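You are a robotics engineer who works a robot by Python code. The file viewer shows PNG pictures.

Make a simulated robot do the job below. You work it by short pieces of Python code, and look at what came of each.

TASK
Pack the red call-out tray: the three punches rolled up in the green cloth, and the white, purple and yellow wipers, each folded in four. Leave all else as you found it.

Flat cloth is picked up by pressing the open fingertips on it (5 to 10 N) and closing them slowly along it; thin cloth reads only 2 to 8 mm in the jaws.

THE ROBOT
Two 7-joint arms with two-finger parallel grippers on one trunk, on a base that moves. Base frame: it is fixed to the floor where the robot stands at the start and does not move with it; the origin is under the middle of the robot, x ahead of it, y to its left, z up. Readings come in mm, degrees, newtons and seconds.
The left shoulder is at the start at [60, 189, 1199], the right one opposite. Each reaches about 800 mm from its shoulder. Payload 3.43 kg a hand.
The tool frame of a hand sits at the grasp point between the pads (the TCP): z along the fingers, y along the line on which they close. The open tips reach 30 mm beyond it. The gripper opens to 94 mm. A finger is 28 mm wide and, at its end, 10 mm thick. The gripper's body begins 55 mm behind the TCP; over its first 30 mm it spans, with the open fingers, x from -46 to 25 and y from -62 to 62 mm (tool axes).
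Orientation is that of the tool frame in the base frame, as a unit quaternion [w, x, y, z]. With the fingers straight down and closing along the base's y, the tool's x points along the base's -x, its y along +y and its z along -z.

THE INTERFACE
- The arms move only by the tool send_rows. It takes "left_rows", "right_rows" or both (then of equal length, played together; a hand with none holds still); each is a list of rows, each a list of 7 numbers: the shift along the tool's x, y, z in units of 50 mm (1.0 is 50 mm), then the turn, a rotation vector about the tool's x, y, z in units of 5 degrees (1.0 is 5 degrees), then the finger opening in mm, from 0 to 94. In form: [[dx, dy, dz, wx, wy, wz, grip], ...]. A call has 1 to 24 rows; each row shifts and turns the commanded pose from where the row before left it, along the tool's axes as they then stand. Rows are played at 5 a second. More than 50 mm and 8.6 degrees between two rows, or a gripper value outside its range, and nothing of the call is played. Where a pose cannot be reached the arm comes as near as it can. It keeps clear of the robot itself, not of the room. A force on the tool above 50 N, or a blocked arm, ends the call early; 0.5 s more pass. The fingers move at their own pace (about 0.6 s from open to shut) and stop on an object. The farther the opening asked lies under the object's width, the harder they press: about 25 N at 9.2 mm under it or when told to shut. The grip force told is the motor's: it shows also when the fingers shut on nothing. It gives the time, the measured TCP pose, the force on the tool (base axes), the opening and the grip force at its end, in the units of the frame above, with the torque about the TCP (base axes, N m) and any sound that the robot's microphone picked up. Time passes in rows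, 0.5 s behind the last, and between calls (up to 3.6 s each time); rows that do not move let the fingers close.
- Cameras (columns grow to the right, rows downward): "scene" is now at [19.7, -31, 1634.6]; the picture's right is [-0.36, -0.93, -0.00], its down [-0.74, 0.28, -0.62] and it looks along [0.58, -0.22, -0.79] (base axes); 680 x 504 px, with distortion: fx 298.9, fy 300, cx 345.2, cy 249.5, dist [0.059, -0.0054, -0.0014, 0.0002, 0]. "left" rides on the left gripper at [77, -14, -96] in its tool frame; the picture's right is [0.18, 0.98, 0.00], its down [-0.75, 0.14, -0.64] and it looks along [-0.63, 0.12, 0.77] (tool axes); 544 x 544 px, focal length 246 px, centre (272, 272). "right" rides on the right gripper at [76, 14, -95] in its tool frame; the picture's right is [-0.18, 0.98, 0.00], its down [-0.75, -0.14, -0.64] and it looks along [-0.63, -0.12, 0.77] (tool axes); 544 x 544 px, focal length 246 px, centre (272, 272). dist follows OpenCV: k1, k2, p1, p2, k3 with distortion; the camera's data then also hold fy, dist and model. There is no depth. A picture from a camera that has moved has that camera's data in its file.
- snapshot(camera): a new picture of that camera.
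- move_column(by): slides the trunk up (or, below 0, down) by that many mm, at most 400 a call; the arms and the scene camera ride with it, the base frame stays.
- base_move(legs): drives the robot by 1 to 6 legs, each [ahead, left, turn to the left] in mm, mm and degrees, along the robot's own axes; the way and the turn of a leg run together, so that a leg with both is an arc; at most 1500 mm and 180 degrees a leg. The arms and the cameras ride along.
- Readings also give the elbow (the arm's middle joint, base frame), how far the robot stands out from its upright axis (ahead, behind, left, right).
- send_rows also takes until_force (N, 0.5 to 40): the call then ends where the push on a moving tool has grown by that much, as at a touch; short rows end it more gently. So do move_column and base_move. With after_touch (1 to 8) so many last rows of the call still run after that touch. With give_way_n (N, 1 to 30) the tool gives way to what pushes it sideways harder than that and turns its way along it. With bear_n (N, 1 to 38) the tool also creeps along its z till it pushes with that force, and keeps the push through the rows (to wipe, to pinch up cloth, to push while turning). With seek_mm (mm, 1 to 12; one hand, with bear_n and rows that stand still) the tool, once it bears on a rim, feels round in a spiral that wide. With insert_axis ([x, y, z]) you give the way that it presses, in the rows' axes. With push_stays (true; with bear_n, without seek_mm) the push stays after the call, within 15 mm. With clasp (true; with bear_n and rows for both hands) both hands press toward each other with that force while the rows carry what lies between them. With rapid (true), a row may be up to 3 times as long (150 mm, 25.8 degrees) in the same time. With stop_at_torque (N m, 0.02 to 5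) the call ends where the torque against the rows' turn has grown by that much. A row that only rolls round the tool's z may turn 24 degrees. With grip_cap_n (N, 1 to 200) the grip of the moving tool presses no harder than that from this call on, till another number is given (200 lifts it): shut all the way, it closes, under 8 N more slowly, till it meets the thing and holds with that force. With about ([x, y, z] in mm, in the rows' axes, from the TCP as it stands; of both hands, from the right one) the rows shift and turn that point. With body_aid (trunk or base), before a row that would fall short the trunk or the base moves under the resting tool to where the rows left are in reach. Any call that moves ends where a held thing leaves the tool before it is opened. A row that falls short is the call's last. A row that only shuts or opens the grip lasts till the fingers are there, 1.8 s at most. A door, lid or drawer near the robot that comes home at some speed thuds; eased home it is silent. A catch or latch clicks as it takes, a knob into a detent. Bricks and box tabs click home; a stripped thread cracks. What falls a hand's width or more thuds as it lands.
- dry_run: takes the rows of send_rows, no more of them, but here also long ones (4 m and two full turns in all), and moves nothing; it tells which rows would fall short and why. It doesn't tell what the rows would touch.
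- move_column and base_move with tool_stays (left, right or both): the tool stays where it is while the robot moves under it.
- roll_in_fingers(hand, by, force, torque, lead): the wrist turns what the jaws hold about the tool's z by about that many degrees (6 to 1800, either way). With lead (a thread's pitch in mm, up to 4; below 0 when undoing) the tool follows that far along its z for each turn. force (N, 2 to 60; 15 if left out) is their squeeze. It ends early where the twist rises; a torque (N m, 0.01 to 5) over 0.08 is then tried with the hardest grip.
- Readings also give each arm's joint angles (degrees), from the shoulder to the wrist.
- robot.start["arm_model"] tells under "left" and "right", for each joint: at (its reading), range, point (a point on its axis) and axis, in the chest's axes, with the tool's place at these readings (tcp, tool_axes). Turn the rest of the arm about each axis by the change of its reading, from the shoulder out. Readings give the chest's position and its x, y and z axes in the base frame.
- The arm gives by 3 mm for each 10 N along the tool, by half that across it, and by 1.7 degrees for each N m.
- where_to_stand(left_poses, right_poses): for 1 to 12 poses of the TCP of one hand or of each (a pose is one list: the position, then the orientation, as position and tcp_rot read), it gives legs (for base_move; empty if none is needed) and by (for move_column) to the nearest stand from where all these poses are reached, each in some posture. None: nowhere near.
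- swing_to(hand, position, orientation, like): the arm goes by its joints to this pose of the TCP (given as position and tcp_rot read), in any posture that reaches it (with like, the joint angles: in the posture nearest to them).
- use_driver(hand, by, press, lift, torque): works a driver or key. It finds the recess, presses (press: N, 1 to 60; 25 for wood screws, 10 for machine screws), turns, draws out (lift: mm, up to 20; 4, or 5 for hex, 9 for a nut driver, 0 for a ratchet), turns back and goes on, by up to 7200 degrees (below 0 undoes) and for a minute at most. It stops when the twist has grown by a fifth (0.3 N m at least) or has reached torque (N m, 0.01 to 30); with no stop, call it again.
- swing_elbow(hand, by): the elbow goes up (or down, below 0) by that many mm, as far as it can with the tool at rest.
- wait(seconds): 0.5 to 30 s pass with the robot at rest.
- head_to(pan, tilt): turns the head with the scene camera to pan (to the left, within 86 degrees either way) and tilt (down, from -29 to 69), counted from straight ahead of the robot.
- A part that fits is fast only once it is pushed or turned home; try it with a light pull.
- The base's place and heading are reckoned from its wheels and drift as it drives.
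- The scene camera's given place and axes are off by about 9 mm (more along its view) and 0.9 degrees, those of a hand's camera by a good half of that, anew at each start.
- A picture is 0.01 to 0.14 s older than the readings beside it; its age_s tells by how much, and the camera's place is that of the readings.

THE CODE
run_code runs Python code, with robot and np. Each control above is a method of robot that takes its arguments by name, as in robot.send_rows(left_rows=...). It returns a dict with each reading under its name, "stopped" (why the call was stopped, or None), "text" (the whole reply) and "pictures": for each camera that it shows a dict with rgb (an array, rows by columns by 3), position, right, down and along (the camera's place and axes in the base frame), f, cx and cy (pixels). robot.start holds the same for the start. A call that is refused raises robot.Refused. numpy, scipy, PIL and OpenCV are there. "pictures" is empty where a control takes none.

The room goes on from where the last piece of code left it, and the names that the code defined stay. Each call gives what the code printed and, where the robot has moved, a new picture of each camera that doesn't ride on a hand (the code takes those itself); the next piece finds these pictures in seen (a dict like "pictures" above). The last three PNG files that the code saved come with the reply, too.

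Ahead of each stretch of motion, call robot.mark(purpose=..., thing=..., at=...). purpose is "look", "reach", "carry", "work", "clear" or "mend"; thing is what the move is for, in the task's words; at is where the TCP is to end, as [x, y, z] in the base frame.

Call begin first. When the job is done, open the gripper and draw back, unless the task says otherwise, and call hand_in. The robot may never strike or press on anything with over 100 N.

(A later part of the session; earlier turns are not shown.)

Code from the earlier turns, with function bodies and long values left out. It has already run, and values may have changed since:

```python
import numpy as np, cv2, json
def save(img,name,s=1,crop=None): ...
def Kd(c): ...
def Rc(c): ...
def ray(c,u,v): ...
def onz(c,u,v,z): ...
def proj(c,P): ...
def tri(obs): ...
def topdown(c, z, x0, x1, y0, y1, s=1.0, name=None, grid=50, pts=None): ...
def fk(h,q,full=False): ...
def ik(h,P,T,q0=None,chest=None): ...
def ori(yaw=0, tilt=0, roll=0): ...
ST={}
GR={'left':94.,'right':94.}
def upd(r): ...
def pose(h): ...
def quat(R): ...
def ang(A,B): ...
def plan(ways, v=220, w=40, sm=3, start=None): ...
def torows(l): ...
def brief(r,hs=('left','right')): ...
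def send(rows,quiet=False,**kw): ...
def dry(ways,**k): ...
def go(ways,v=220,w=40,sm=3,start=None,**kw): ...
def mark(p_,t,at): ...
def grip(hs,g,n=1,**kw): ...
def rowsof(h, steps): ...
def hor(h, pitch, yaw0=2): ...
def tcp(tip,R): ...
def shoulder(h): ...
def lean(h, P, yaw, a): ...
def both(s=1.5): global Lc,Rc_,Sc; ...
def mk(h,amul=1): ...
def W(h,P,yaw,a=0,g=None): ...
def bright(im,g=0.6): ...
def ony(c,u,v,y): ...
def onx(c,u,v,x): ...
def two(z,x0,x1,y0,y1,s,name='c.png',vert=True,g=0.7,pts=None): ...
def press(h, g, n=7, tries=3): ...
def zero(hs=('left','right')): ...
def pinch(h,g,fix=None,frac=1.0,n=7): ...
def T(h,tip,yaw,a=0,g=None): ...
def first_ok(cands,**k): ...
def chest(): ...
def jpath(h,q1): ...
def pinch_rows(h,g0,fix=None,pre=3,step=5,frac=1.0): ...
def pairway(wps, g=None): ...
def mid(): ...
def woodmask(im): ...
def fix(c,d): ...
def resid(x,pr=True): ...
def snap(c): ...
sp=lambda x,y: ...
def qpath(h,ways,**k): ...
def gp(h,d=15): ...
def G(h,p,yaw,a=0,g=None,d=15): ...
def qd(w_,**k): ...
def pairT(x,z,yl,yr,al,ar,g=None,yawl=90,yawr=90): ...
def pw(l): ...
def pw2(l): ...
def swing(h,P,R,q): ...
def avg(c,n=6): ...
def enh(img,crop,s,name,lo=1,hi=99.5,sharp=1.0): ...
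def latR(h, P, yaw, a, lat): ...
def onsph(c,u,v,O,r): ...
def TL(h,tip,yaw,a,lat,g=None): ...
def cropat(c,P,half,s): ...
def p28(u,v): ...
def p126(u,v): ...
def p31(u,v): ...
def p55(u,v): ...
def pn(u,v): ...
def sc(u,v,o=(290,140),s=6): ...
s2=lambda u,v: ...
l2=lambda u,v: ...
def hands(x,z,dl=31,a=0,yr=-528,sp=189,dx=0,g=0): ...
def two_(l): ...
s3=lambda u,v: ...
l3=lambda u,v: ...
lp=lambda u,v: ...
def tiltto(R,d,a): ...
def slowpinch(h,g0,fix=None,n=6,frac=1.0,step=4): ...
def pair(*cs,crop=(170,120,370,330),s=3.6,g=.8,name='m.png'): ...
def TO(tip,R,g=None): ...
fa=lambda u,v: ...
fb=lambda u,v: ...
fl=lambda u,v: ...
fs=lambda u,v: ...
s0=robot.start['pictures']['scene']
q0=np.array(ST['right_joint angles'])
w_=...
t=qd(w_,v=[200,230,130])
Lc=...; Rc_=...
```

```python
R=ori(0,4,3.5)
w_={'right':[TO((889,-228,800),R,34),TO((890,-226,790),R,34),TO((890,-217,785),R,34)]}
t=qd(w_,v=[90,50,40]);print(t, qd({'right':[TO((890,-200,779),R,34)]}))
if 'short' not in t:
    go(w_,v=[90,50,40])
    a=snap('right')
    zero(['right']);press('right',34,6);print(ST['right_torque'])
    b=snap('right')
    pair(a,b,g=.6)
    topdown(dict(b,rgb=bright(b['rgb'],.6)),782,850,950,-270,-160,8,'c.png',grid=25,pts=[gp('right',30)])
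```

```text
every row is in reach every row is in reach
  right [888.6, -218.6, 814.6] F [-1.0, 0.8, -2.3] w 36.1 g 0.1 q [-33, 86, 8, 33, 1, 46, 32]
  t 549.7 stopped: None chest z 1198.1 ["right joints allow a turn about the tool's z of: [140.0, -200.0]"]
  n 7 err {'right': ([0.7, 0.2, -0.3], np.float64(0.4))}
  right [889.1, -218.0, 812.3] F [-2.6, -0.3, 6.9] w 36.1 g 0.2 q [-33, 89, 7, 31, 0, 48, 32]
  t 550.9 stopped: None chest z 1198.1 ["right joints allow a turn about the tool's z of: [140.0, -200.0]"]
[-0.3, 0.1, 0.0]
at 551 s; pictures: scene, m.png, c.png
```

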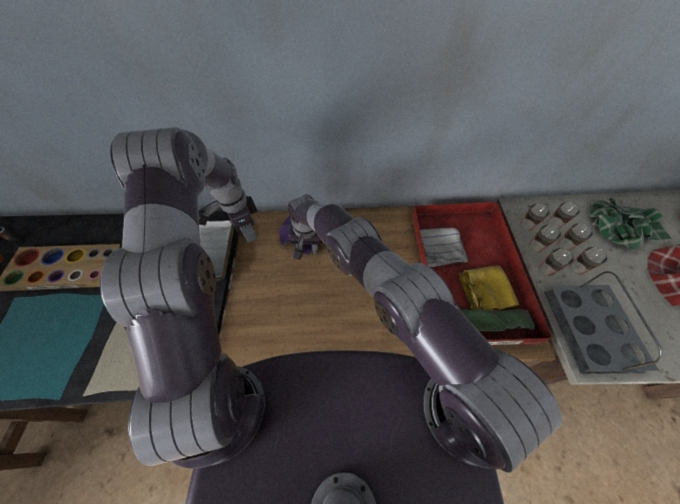

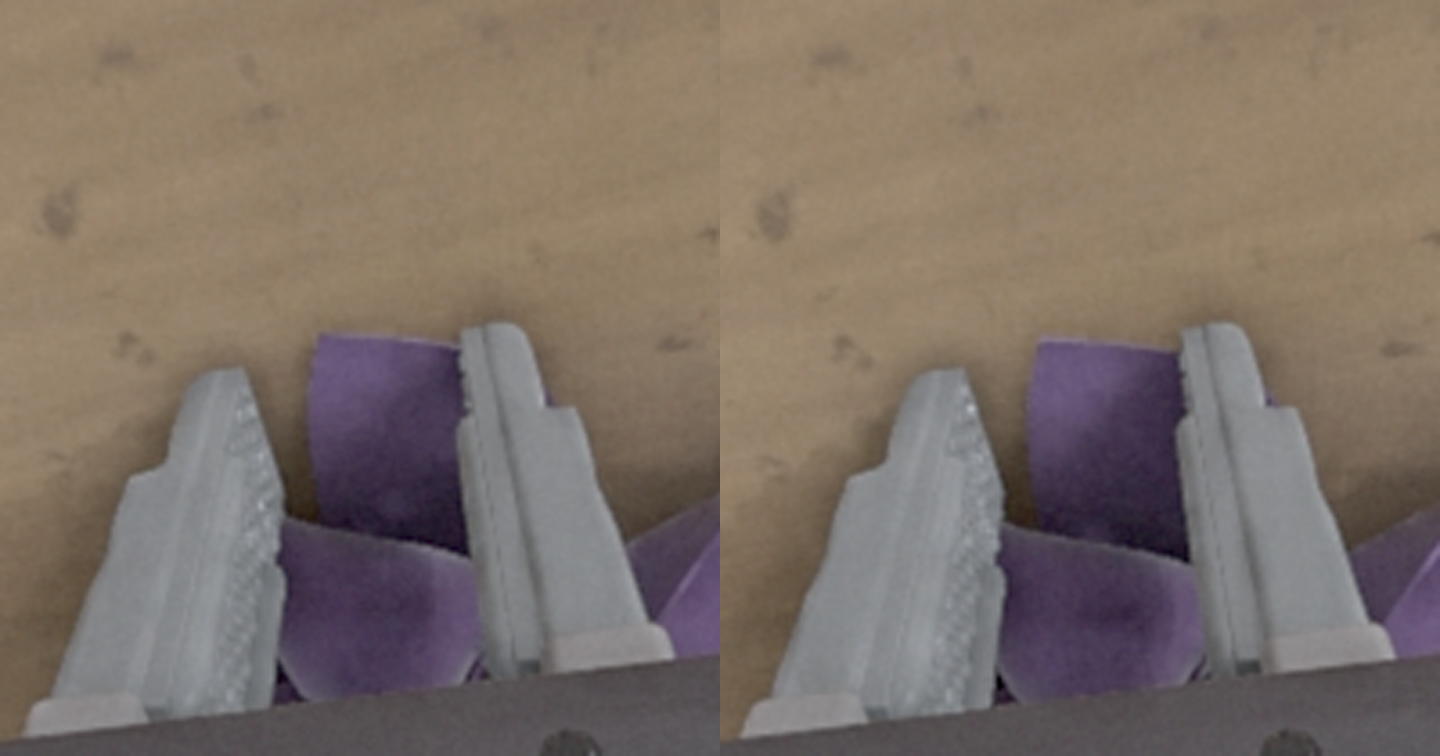

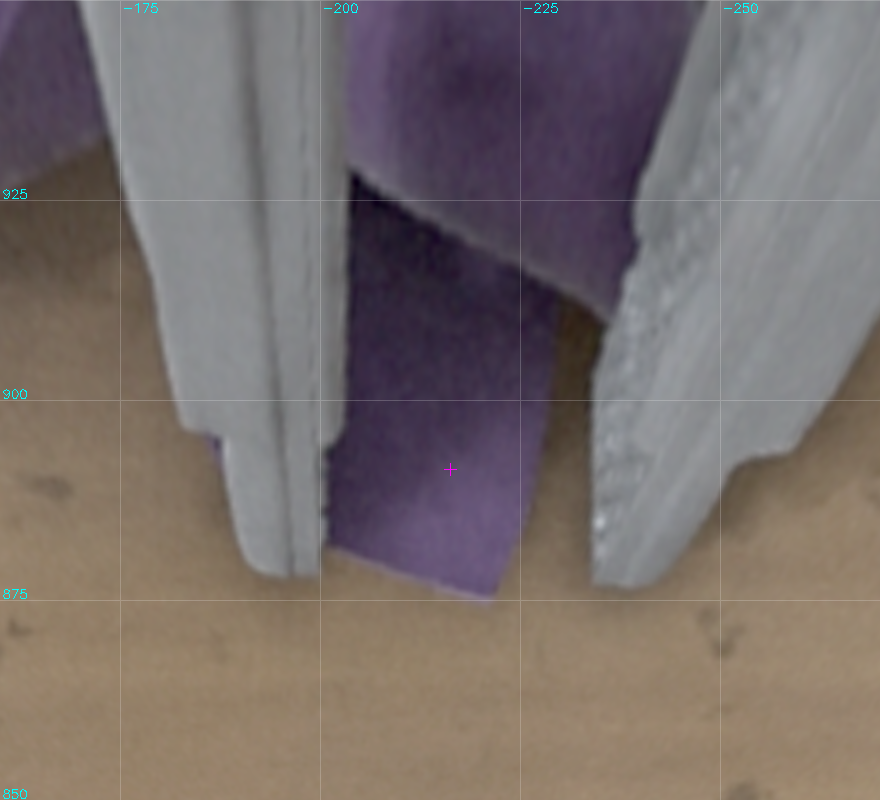

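```python
P,R0=pose('right');tipn=gp('right',30)
R=ori(0,4.5,1.6)
rows=torows([(P,R0,34),(tcp(tipn,R),R,34)])+[[0,0,0,0,0,0,34]]*2
send({'right':rows},bear_n=6);print(ST['right_torque'])
fx=R[:,1].copy();fx[2]=0
slowpinch('right',34,fx,6);print(ST['right_torque'])
b=avg('right',2)
enh(bright(b['rgb'],.6),(190,150,350,310),6,'m.png')
```

```text
right [889.3, -216.9, 811.5] F [-3.1, -0.3, 4.5] w 36.1 g 0.4 q [-34, 91, 5, 29, -2, 50, 34]
  t 551.9 stopped: None chest z 1198.0 ["right joints allow a turn about the tool's z of: [130.0, -200.0]"]
[-0.25, 0.06, -0.06]
  right [890.8, -202.1, 811.4] F [-1.6, -0.9, 5.7] w 6.2 g 4.2 q [-35, 99, -2, 22, -1, 56, 35]
  t 553.8 stopped: None chest z 1198.1 ["right joints allow a turn about the tool's z of: [130.0, -200.0]"]
[-0.05, -0.07, 0.0]
at 554 s; pictures: scene, m.png
```

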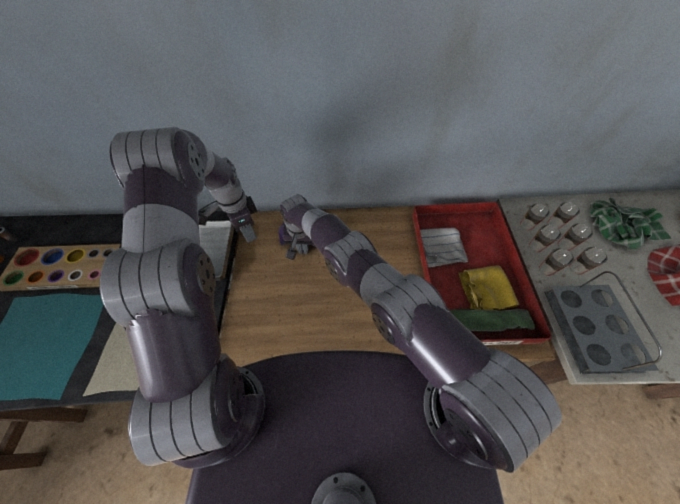

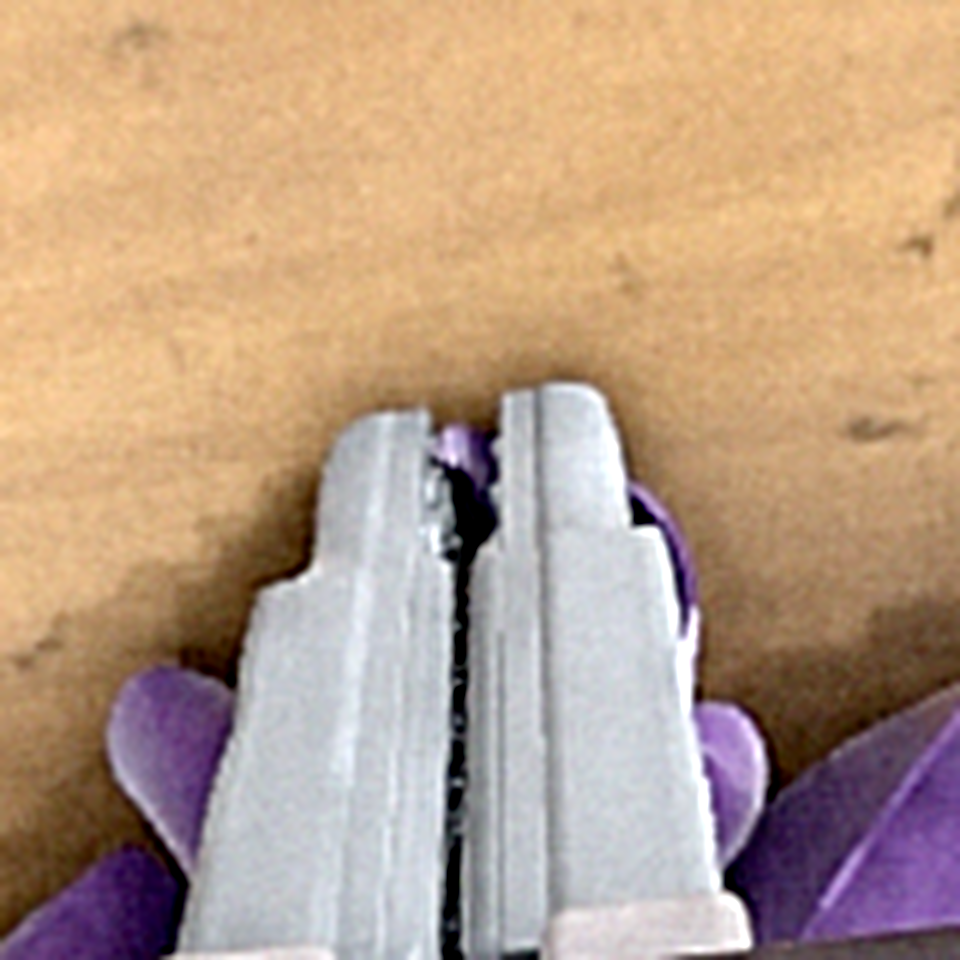

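```python
grip('right',0,2)
b=avg('right',2)
enh(bright(b['rgb'],.6),(190,150,350,310),6,'m.png')
```

```text
right [890.9, -202.0, 811.4] F [-2.4, -0.9, 6.3] w 6.2 g 4.4 q [-35, 99, -2, 22, -1, 56, 35]
  t 559.2 stopped: None chest z 1198.1 ["right joints allow a turn about the tool's z of: [130.0, -200.0]"]
at 559 s; pictures: scene, m.png
```

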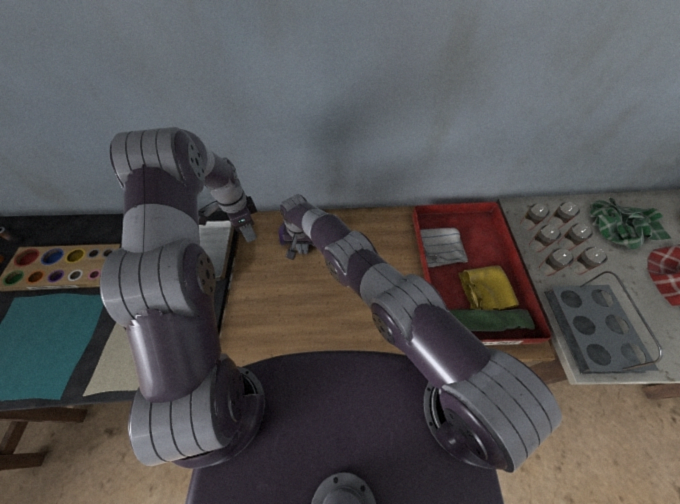

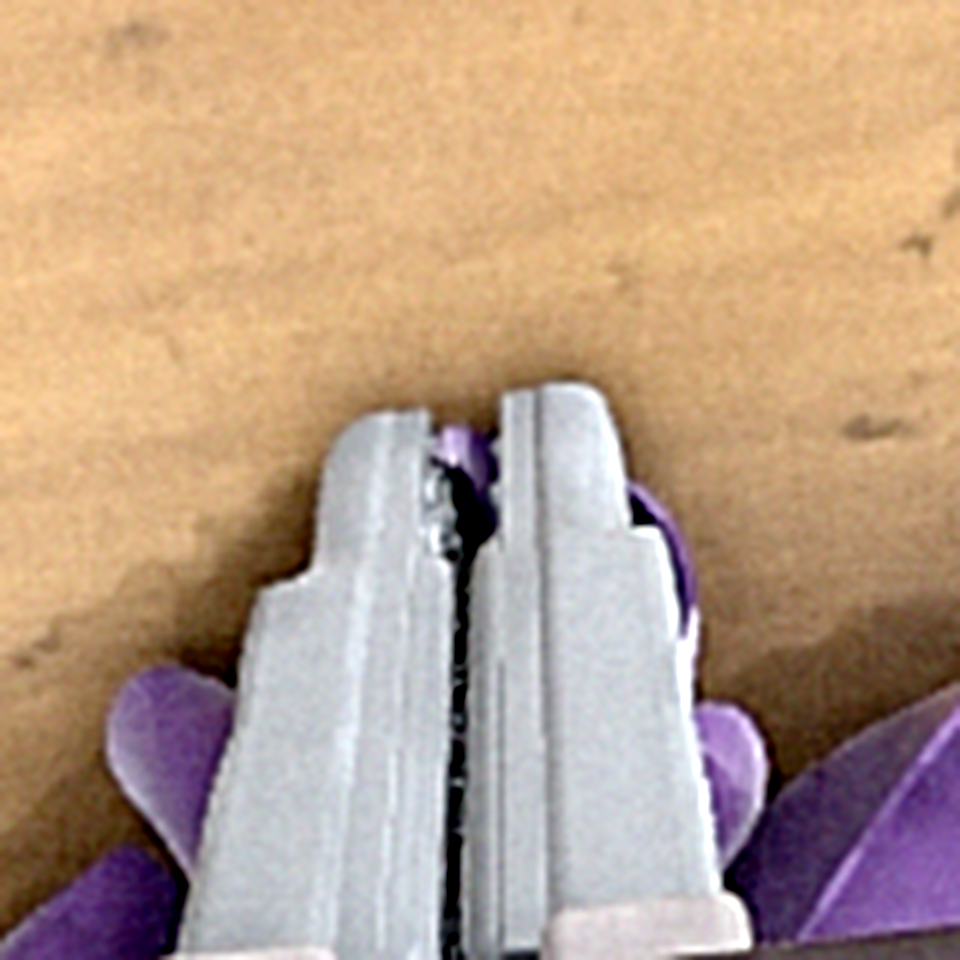

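```python
r=grip('right',1.0,1);print(r['text'][:900])
b=avg('right',2)
enh(bright(b['rgb'],.6),(190,150,350,310),6,'m.png')
```

```text
right [890.9, -202.1, 811.4] F [-2.6, -0.7, 6.2] w 6.2 g 4.2 q [-35, 99, -2, 22, -1, 56, 35]
  t 564.4 stopped: None chest z 1198.1 ["right joints allow a turn about the tool's z of: [130.0, -200.0]"]
time: 564.4
left_position: [874.3, -57.5, 929.5]
left_tcp_rot: [0.0, 0.514, 0.858, -0.003]
left_ft_force: [0.1, 0.1, 0.8]
left_mean force: [0.24, 0.1, 0.49]
left_torque: [0.01, 0.02, 0.0]
left_gripper_width: 35.2
left_grasp_force: 0.1
left_joint angles: [11.6, 51.6, 13.4, 78.7, 0.4, 36.5, -73.3]
left_elbow: [689.1, -94.1, 1332.9]
right_position: [890.9, -202.1, 811.4]
right_tcp_rot: [0.039, 0.0, 0.999, 0.016]
right_ft_force: [-2.6, -0.7, 6.2]
right_mean force: [-2.49, -0.8, 6.2]
right_torque: [-0.07, -0.09, -0.01]
right_gripper_width: 6.2
right_grasp_force: 4.2
right_joint angles: [-34.7, 99.3, -2.2, 22.3, -1.2, 55.9, 34.9]
right_elbow: [664.0, -352.0, 1118.9]
right joints allow a turn about the tool's z of: [130.0, -200.0]
trunk travel left (down, up): [-771.0, 219.0]
robot x, y, heading: [351.2, -335.4, -0.6]
stands out: [580.0, 250.0, 370.0, 280.0]
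chest position: [351.4, -336.0, 1198
at 564 s; pictures: scene, m.png
```

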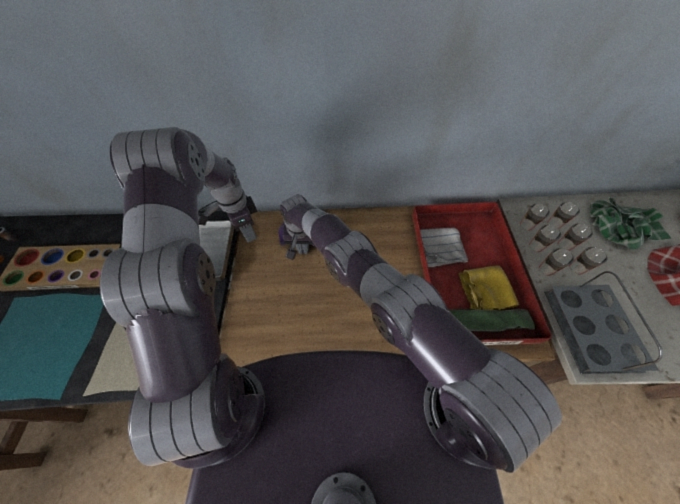

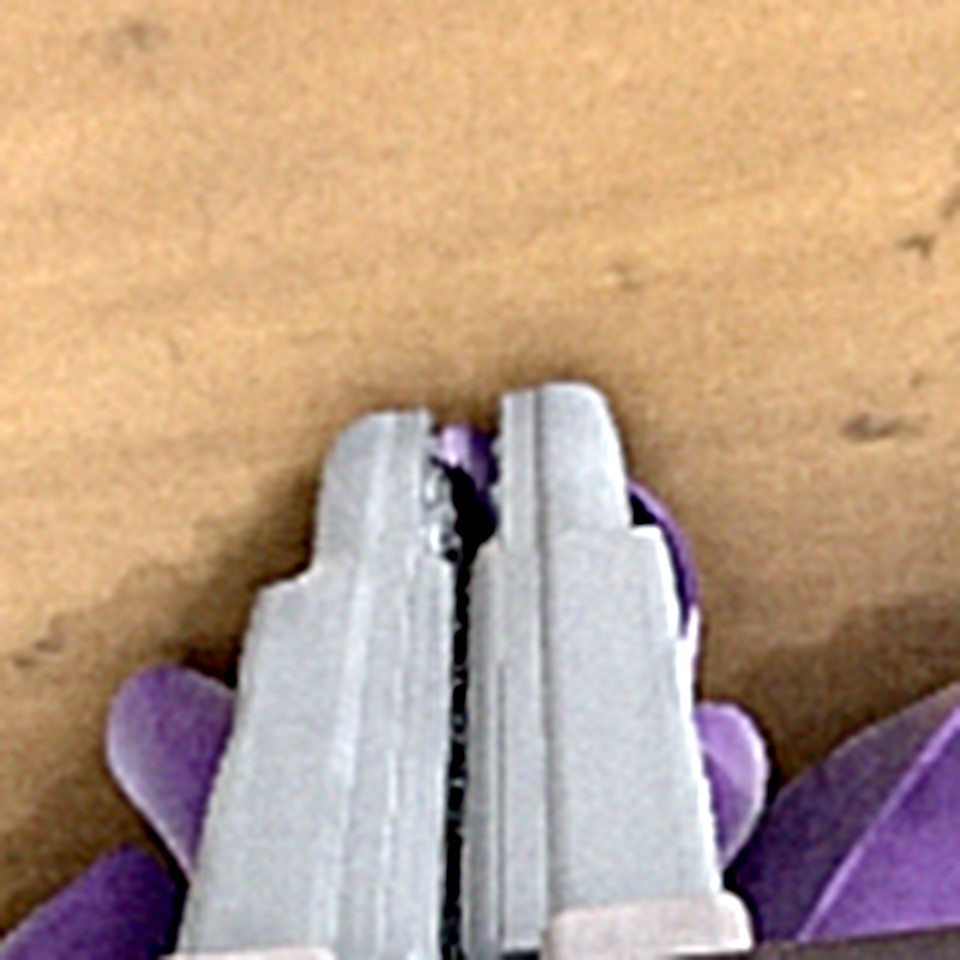

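```python
GR['right']=0
w_={'right':[TO((886,-204,797),ori(0,5,3),0),TO((872,-214,825),ori(12,5,3),0)]}
t=qd(w_,v=[50,90]);print(t)
if 'short' not in t:
    mark('carry','purple wiper, first corner',tcp([845,-268,880],ori(90)))
    go(w_,v=[50,90])
    both(2)
    enh(bright(Rc_['rgb'],.6),(150,130,430,330),4.5,'r.png')
    enh(bright(Lc['rgb'],.6),(200,200,340,340),7,'l.png')
```

```text
every row is in reach
  right [867.8, -217.1, 851.4] F [-0.8, 0.9, -2.3] w 2.4 g 25.5 q [-34, 75, 8, 52, 2, 39, 20]
  t 565.9 stopped: None chest z 1198.2 ["right joints allow a turn about the tool's z of: [150.0, -190.0]"]
  n 6 err {'right': ([-2.0, -1.0, -3.4], np.float64(0.3))}
at 566 s; pictures: scene, r.png, l.png
```

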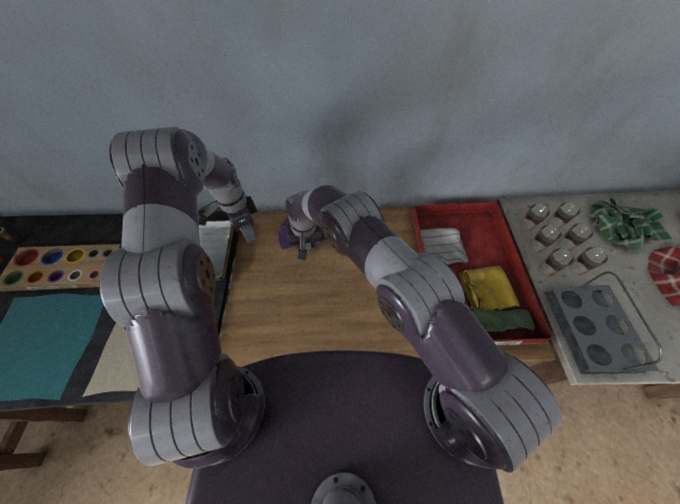

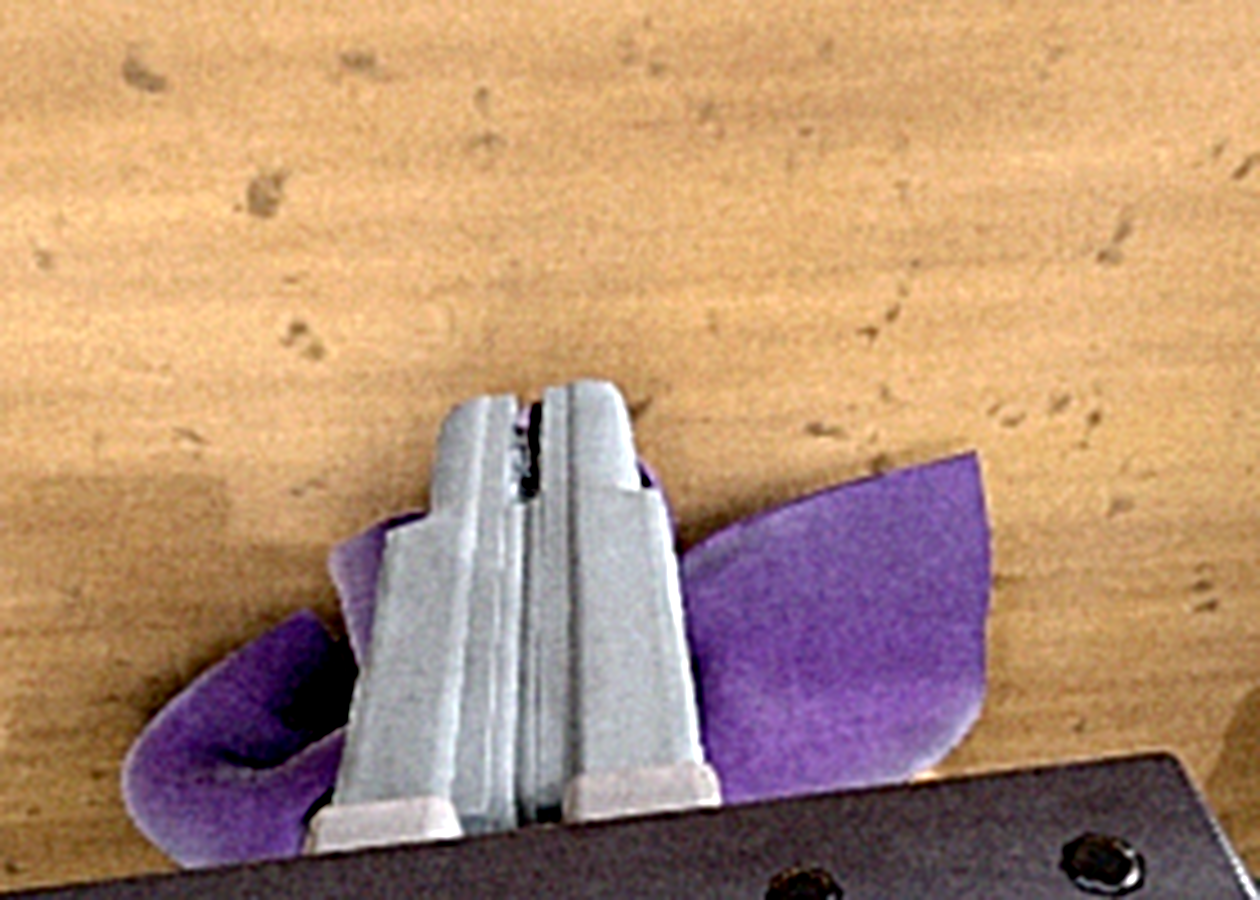

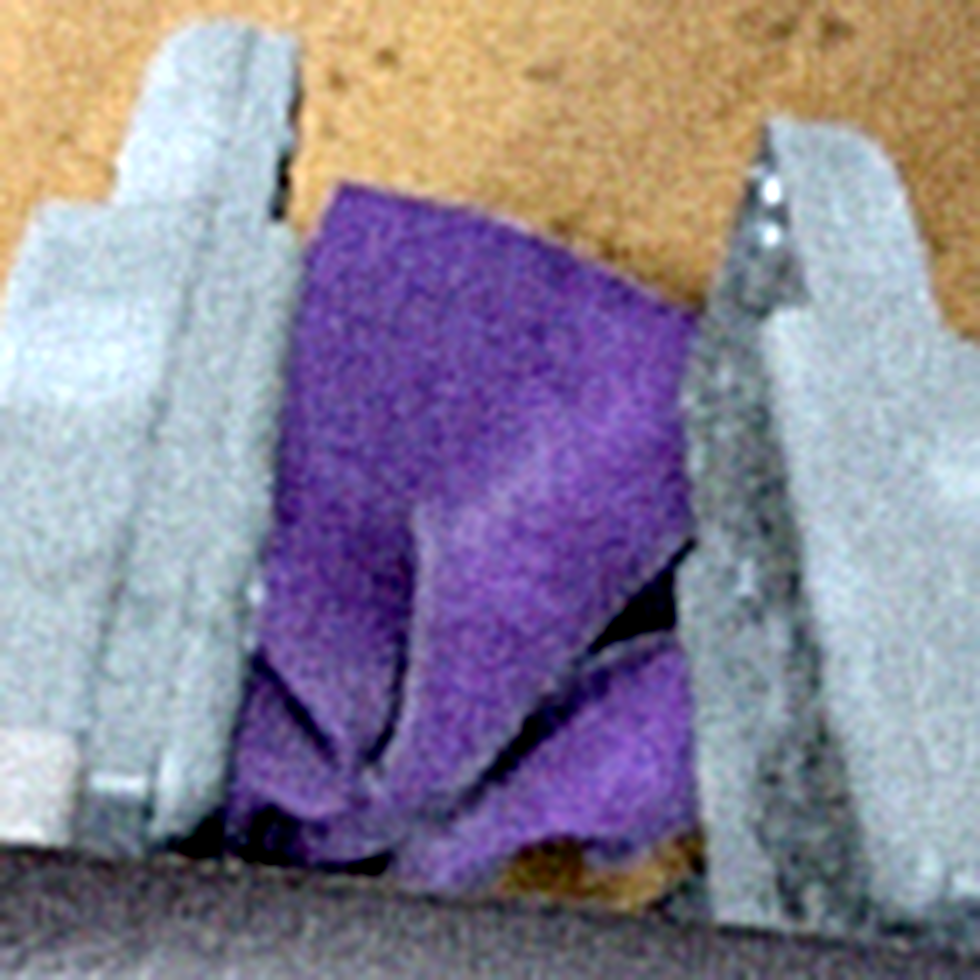

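```python
P1=onz(Lc,200+342/7,200+186/7,781);print(P1,onz(Rc_,150+975/4.5,130+452/4.5,781),onz(Rc_,150+685/4.5,130+555/4.5,781))
w_={'right':[TO((850,-245,860),ori(45,3,0),0),T('right',(828,-285,885),90,3,0)],
    'left':[T('left',(875,-75,892),-62,0,38),T('left',(872,-112,858),-62,0,40)]}
t=qd(w_,v=110);print(t)
if 'short' not in t:
    go(w_,v=110)
    both(2);Lc=avg('left',3);Sc=avg('scene',3)
    two(782,780,1060,-340,-60,2.8,g=.6,vert=False)
    save(bright(Lc['rgb'],.6),'l.png',2)
    enh(Sc['rgb'],(240,190,370,290),9,'s.png')
```

```text
[ 892.14249054 -120.93743083  781.        ] [ 895.36105304 -135.59351502  781.        ] [ 917.31295054 -185.42233406  781.        ]
every row is in reach
  right [827.1, -285.3, 915.1] F [0.6, 0.1, 0.3] w 2.4 g 24.9 q [-30, 52, 18, 75, 0, 33, -59]
  left [872.4, -112.0, 887.8] F [0.1, -0.1, 0.3] w 41.1 g 0.0 q [5, 55, 16, 78, 0, 31, -66]
  t 569.0 stopped: None chest z 1198.2 ["left joints allow a turn about the tool's z of: [100.0, -230.0]", "right joints allow a turn about the tool's z of: [230.0, -110.0]"]
  n 12 err {'right': ([0.5, 0.5, 0.1], np.float64(0.4)), 'left': ([0.4, 0.0, -0.2], np.float64(0.3))}
at 569 s; pictures: scene, c.png, l.png, s.png
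```

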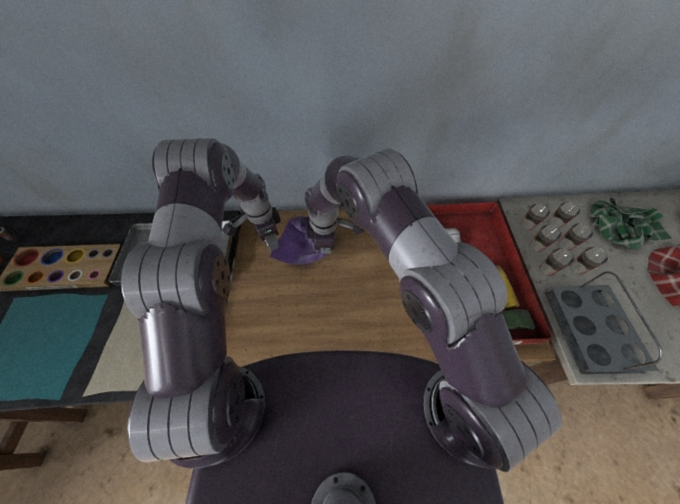

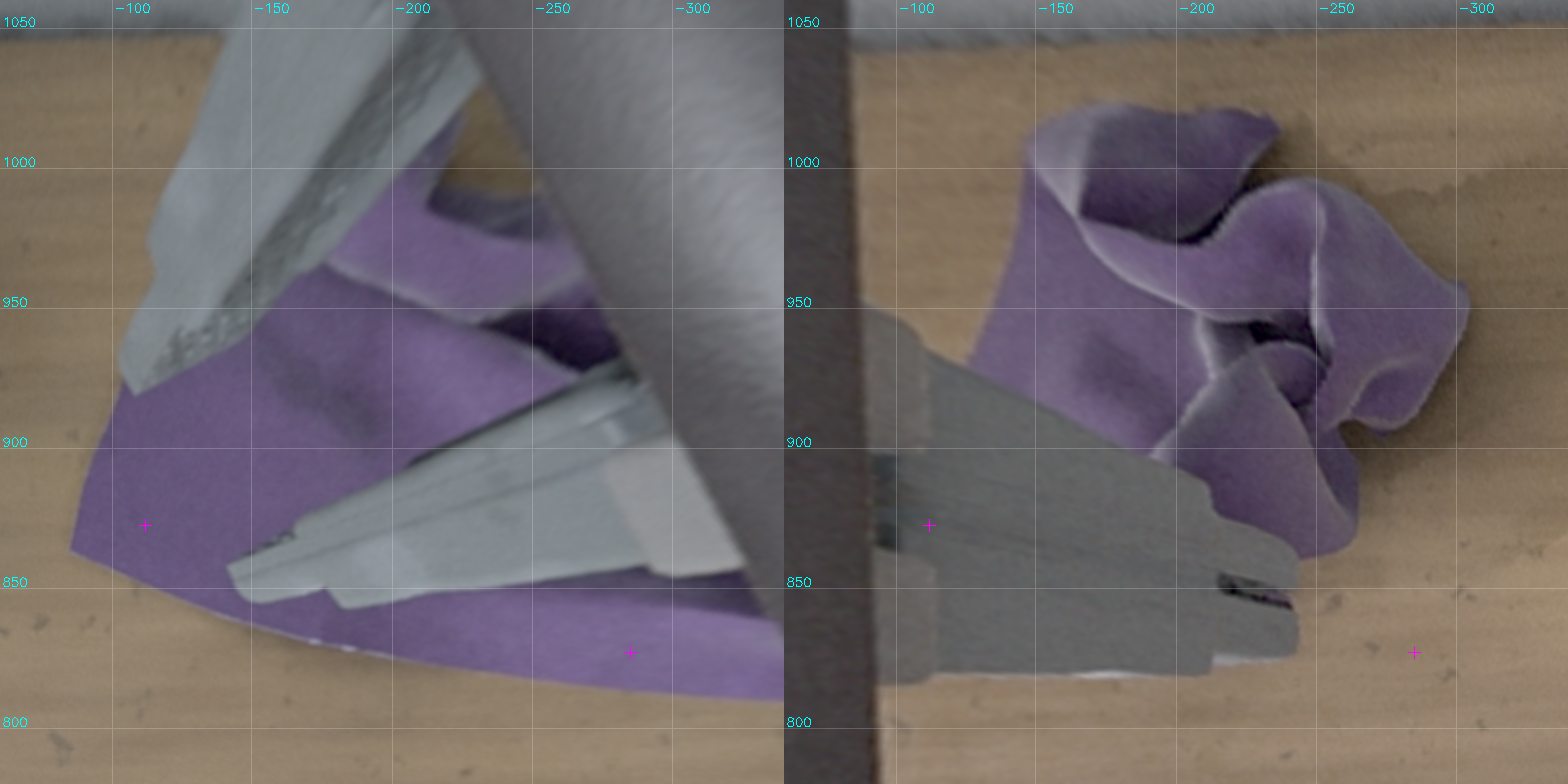

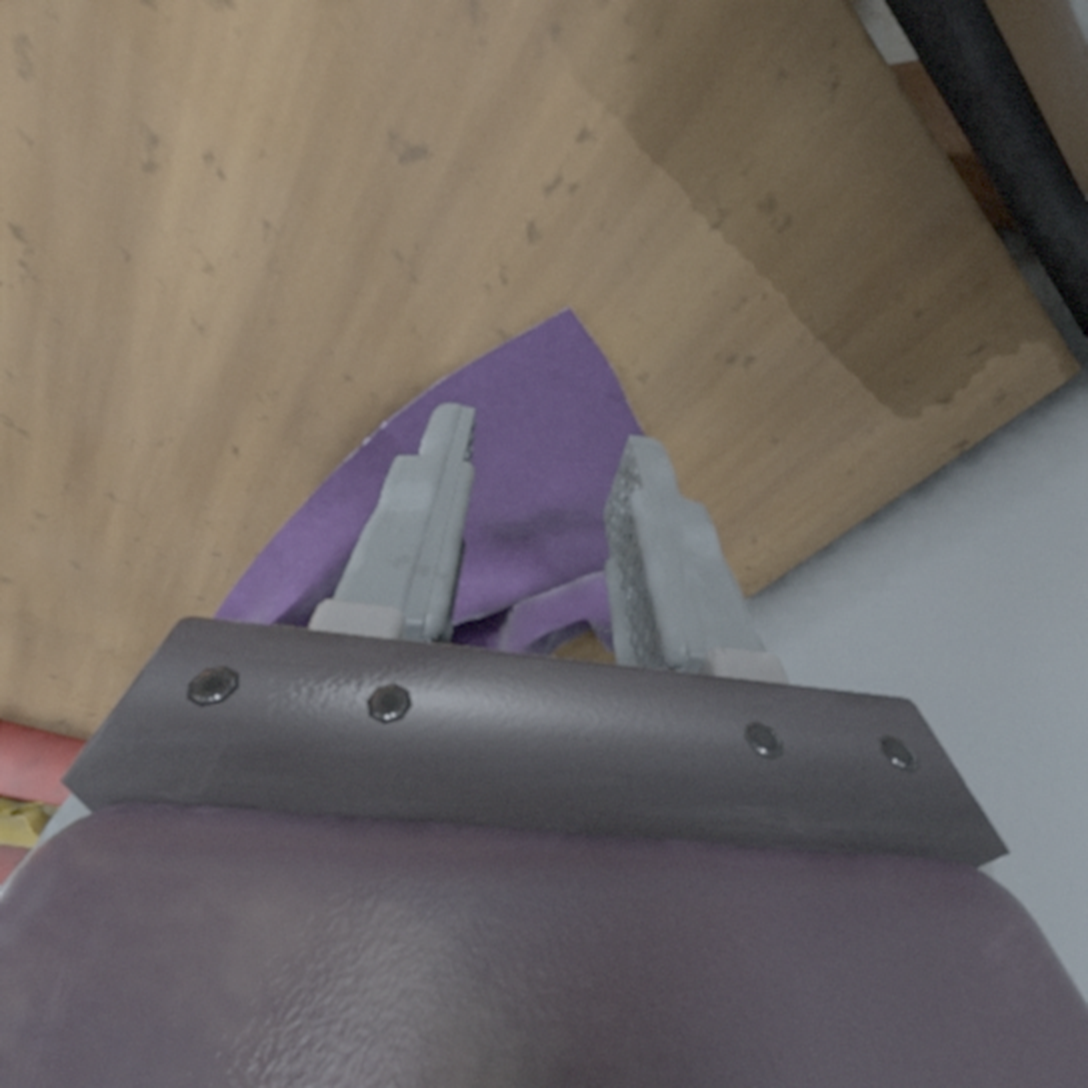

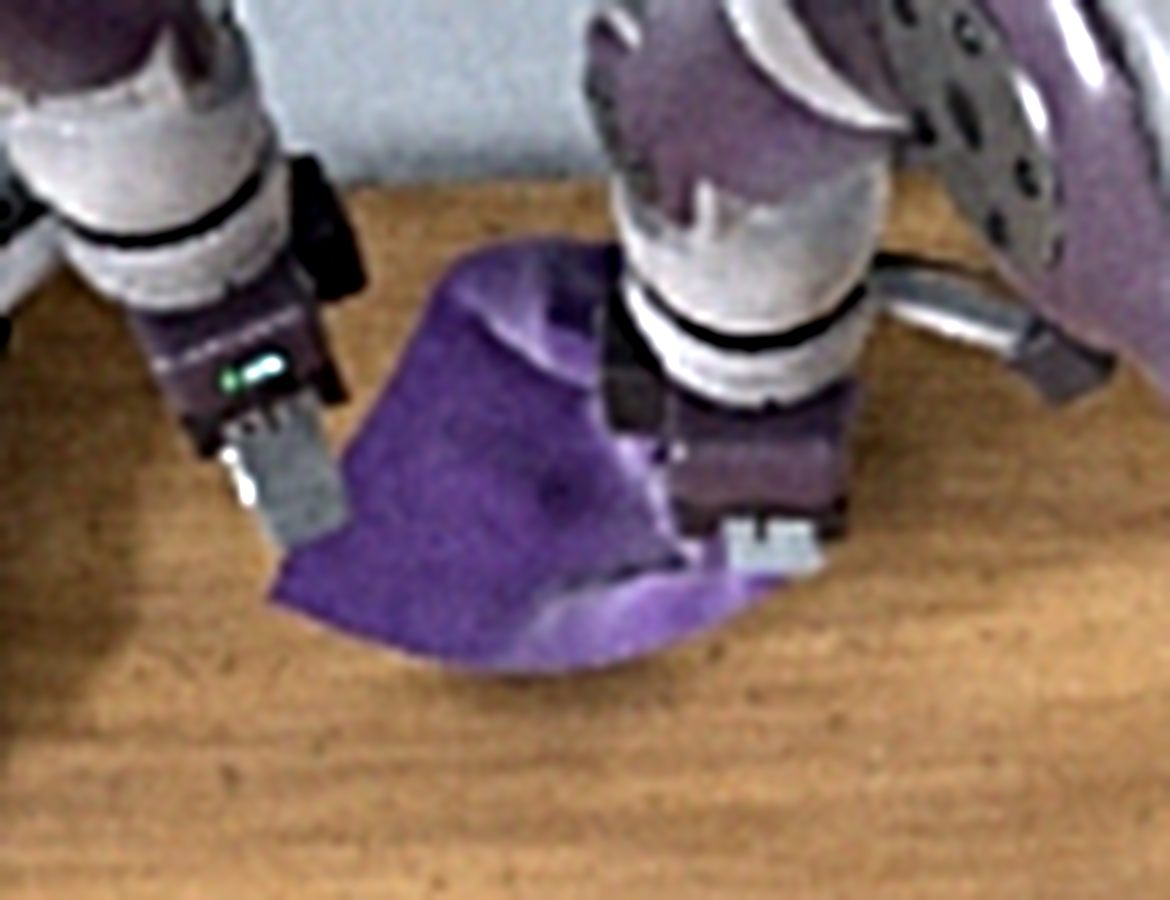

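```python
R=ori(-115,0,1.5)
E=np.array([856.3,-100.1]);nn=R[:2,1]/np.linalg.norm(R[:2,1]);c=E+16*nn
w_={'left':[TO(np.r_[c,800],R,38),TO(np.r_[c,783],R,38)]}
t=qd(w_,v=[100,70],w=42);print(t)
if 'short' not in t:
    mark('reach','purple wiper, second corner',tcp(np.r_[c,778],R))
    go(w_,v=[100,70],w=42)
    zero(['left']);T0=np.array(ST['left_torque']);press('left',38,6);print(T0,ST['left_torque'])
    b=snap('left')
    topdown(dict(b,rgb=bright(b['rgb'],.6)),781,820,930,-170,-50,8,'c.png',grid=25,pts=[gp('left',30)])
```

```text
every row is in reach
  left [869.7, -106.5, 812.7] F [-0.5, 0.5, -0.2] w 38.1 g 0.1 q [6, 65, 18, 71, 2, 24, -122]
  t 571.3 stopped: None chest z 1198.2 ["left joints allow a turn about the tool's z of: [50.0, -290.0]"]
  n 10 err {'left': ([-0.4, 0.0, -0.3], np.float64(0.3))}
  left [870.5, -106.1, 807.4] F [-1.3, 1.4, 5.5] w 38.3 g 0.1 q [6, 67, 18, 70, 2, 24, -122]
  t 573.1 stopped: None chest z 1198.4 ["left joints allow a turn about the tool's z of: [50.0, -290.0]"]
[-0.04 -0.06  0.  ] [-0.01, 0.0, -0.03]
at 573 s; pictures: scene, c.png
```

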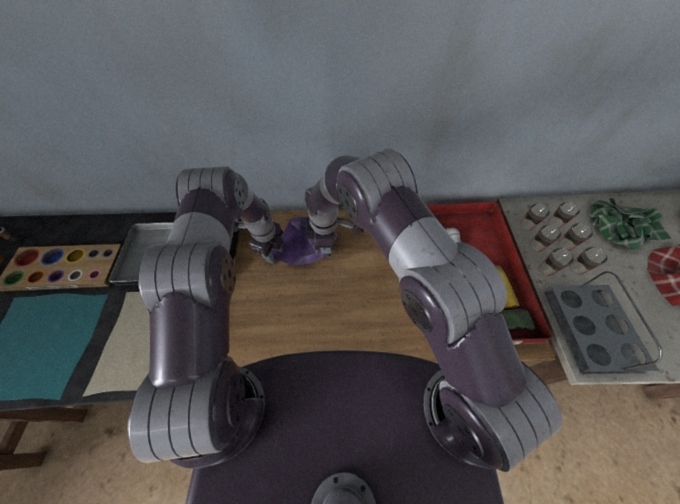

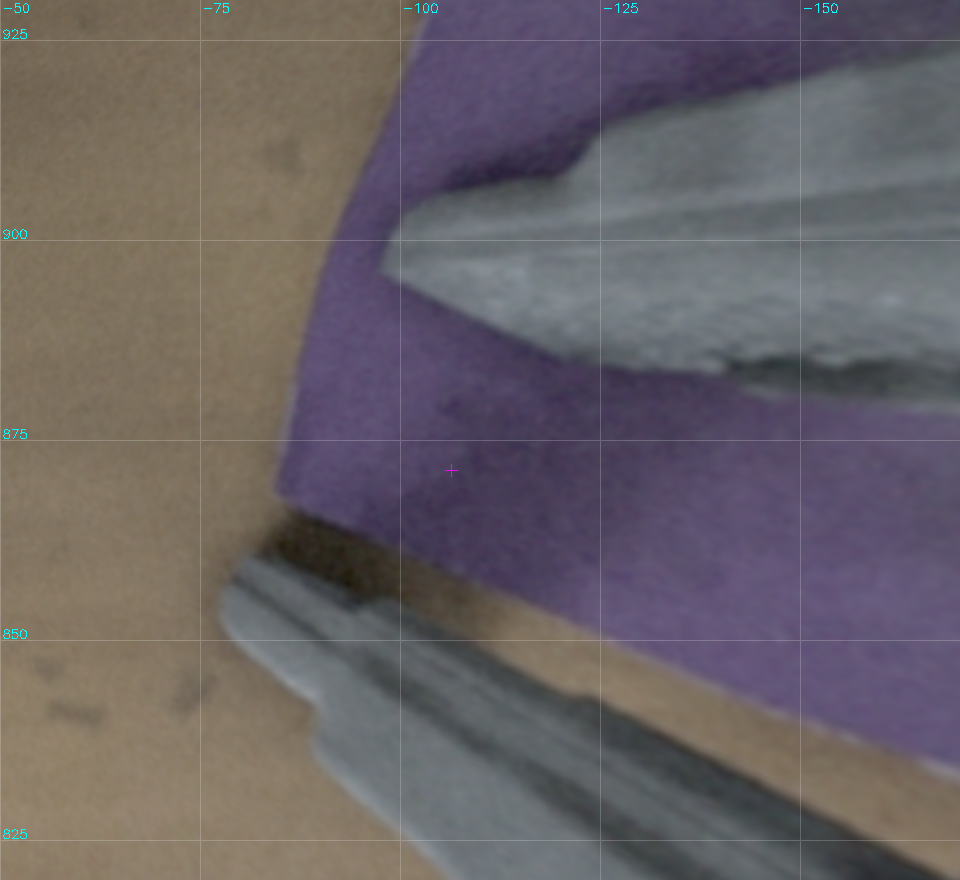

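```python
fx=np.r_[nn,0]
slowpinch('left',38,fx,6)
a=snap('left')
grip('left',1.0,1)
b=snap('left')
pair(a,b,crop=(190,130,370,310),s=4,g=.6)
```

```text
left [886.4, -114.1, 807.8] F [-1.4, 1.5, 5.8] w 2.9 g 16.5 q [5, 69, 16, 66, 1, 27, -120]
  t 576.0 stopped: None chest z 1198.3 ["left joints allow a turn about the tool's z of: [50.0, -290.0]"]
  left [886.1, -113.9, 807.8] F [-0.2, -0.3, 4.9] w 2.6 g 25.0 q [5, 69, 16, 66, 1, 27, -121]
  t 576.6 stopped: None chest z 1198.3 ["left joints allow a turn about the tool's z of: [50.0, -290.0]"]
at 577 s; pictures: scene, m.png
```

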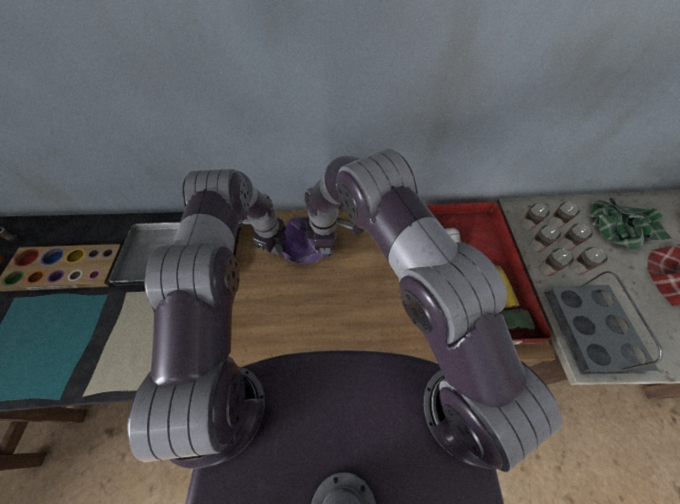

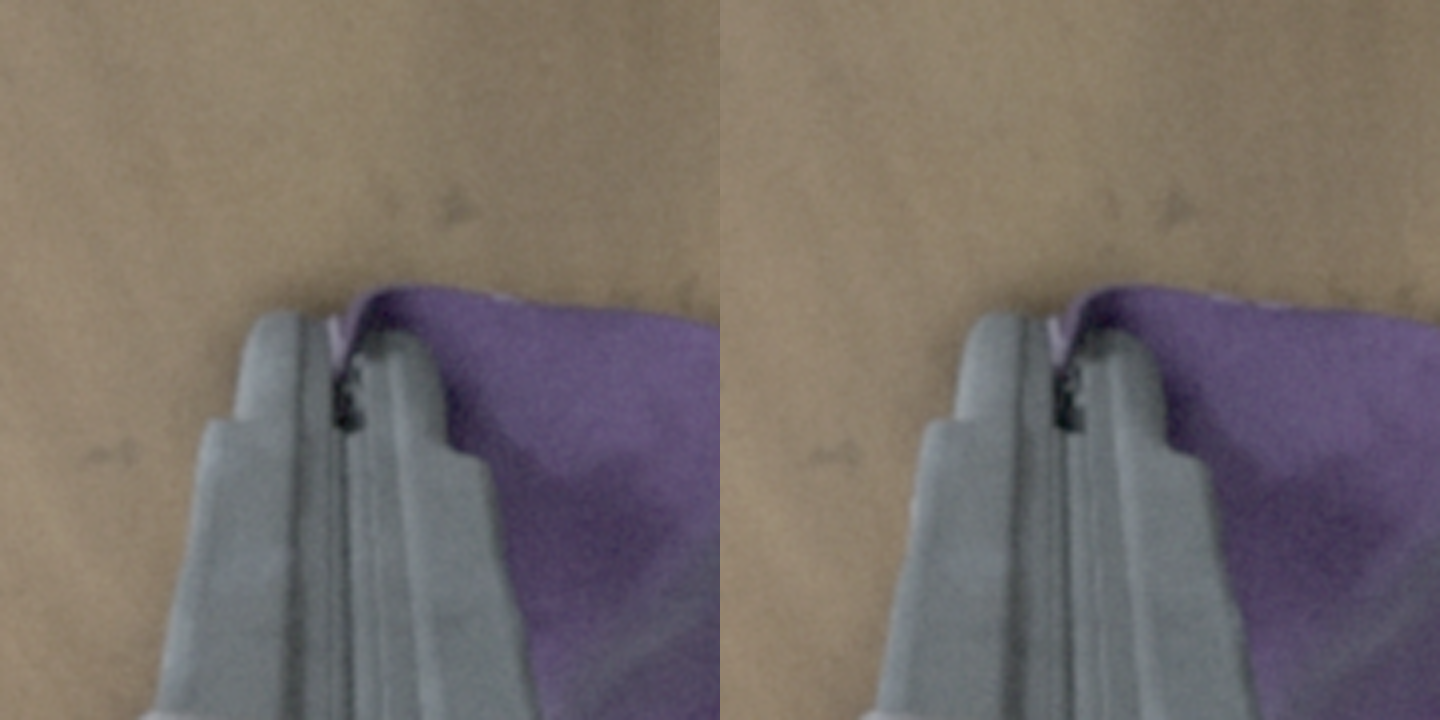

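```python
GR['left']=0;GR['right']=0
w_={'left':[T('left',(872,-120,850),-108,0,0),T('left',(820,-190,1020),-92,0,0),T('left',(730,-322,1070),-90,0,0)],
    'right':[T('right',(830,-305,915),90,3,0),T('right',(812,-392,1030),90,2,0),T('right',(730,-527,1070),90,-2,0)]}
t=qd(w_,v=[110,200,200]);print(t)
if 'short' not in t:
    mark('carry','purple wiper',w_['right'][-1][0])
    go(w_,v=[110,200,200])
    both(2)
    enh(Sc['rgb'],(290,190,470,350),6,'s.png')
```

```text
every row is in reach
  left [729.2, -320.8, 1097.5] F [-0.2, 0.0, -0.3] w 2.6 g 25.4 q [-28, 14, 16, 106, 0, 44, -62]
  right [730.3, -526.8, 1099.1] F [0.6, -0.3, -0.4] w 2.4 g 25.6 q [0, 7, 19, 112, 0, 44, -90]
  t 580.7 stopped: None chest z 1198.2 ["left joints allow a turn about the tool's z of: [110.0, -230.0]", "right joints allow a turn about the tool's z of: [260.0, -80.0]"]
  n 15 err {'left': ([-0.8, 1.2, -2.5], np.float64(0.3)), 'right': ([-0.7, 0.2, -0.9], np.float64(0.2))}
at 583 s; pictures: scene, l.png, r.png, s.png
```

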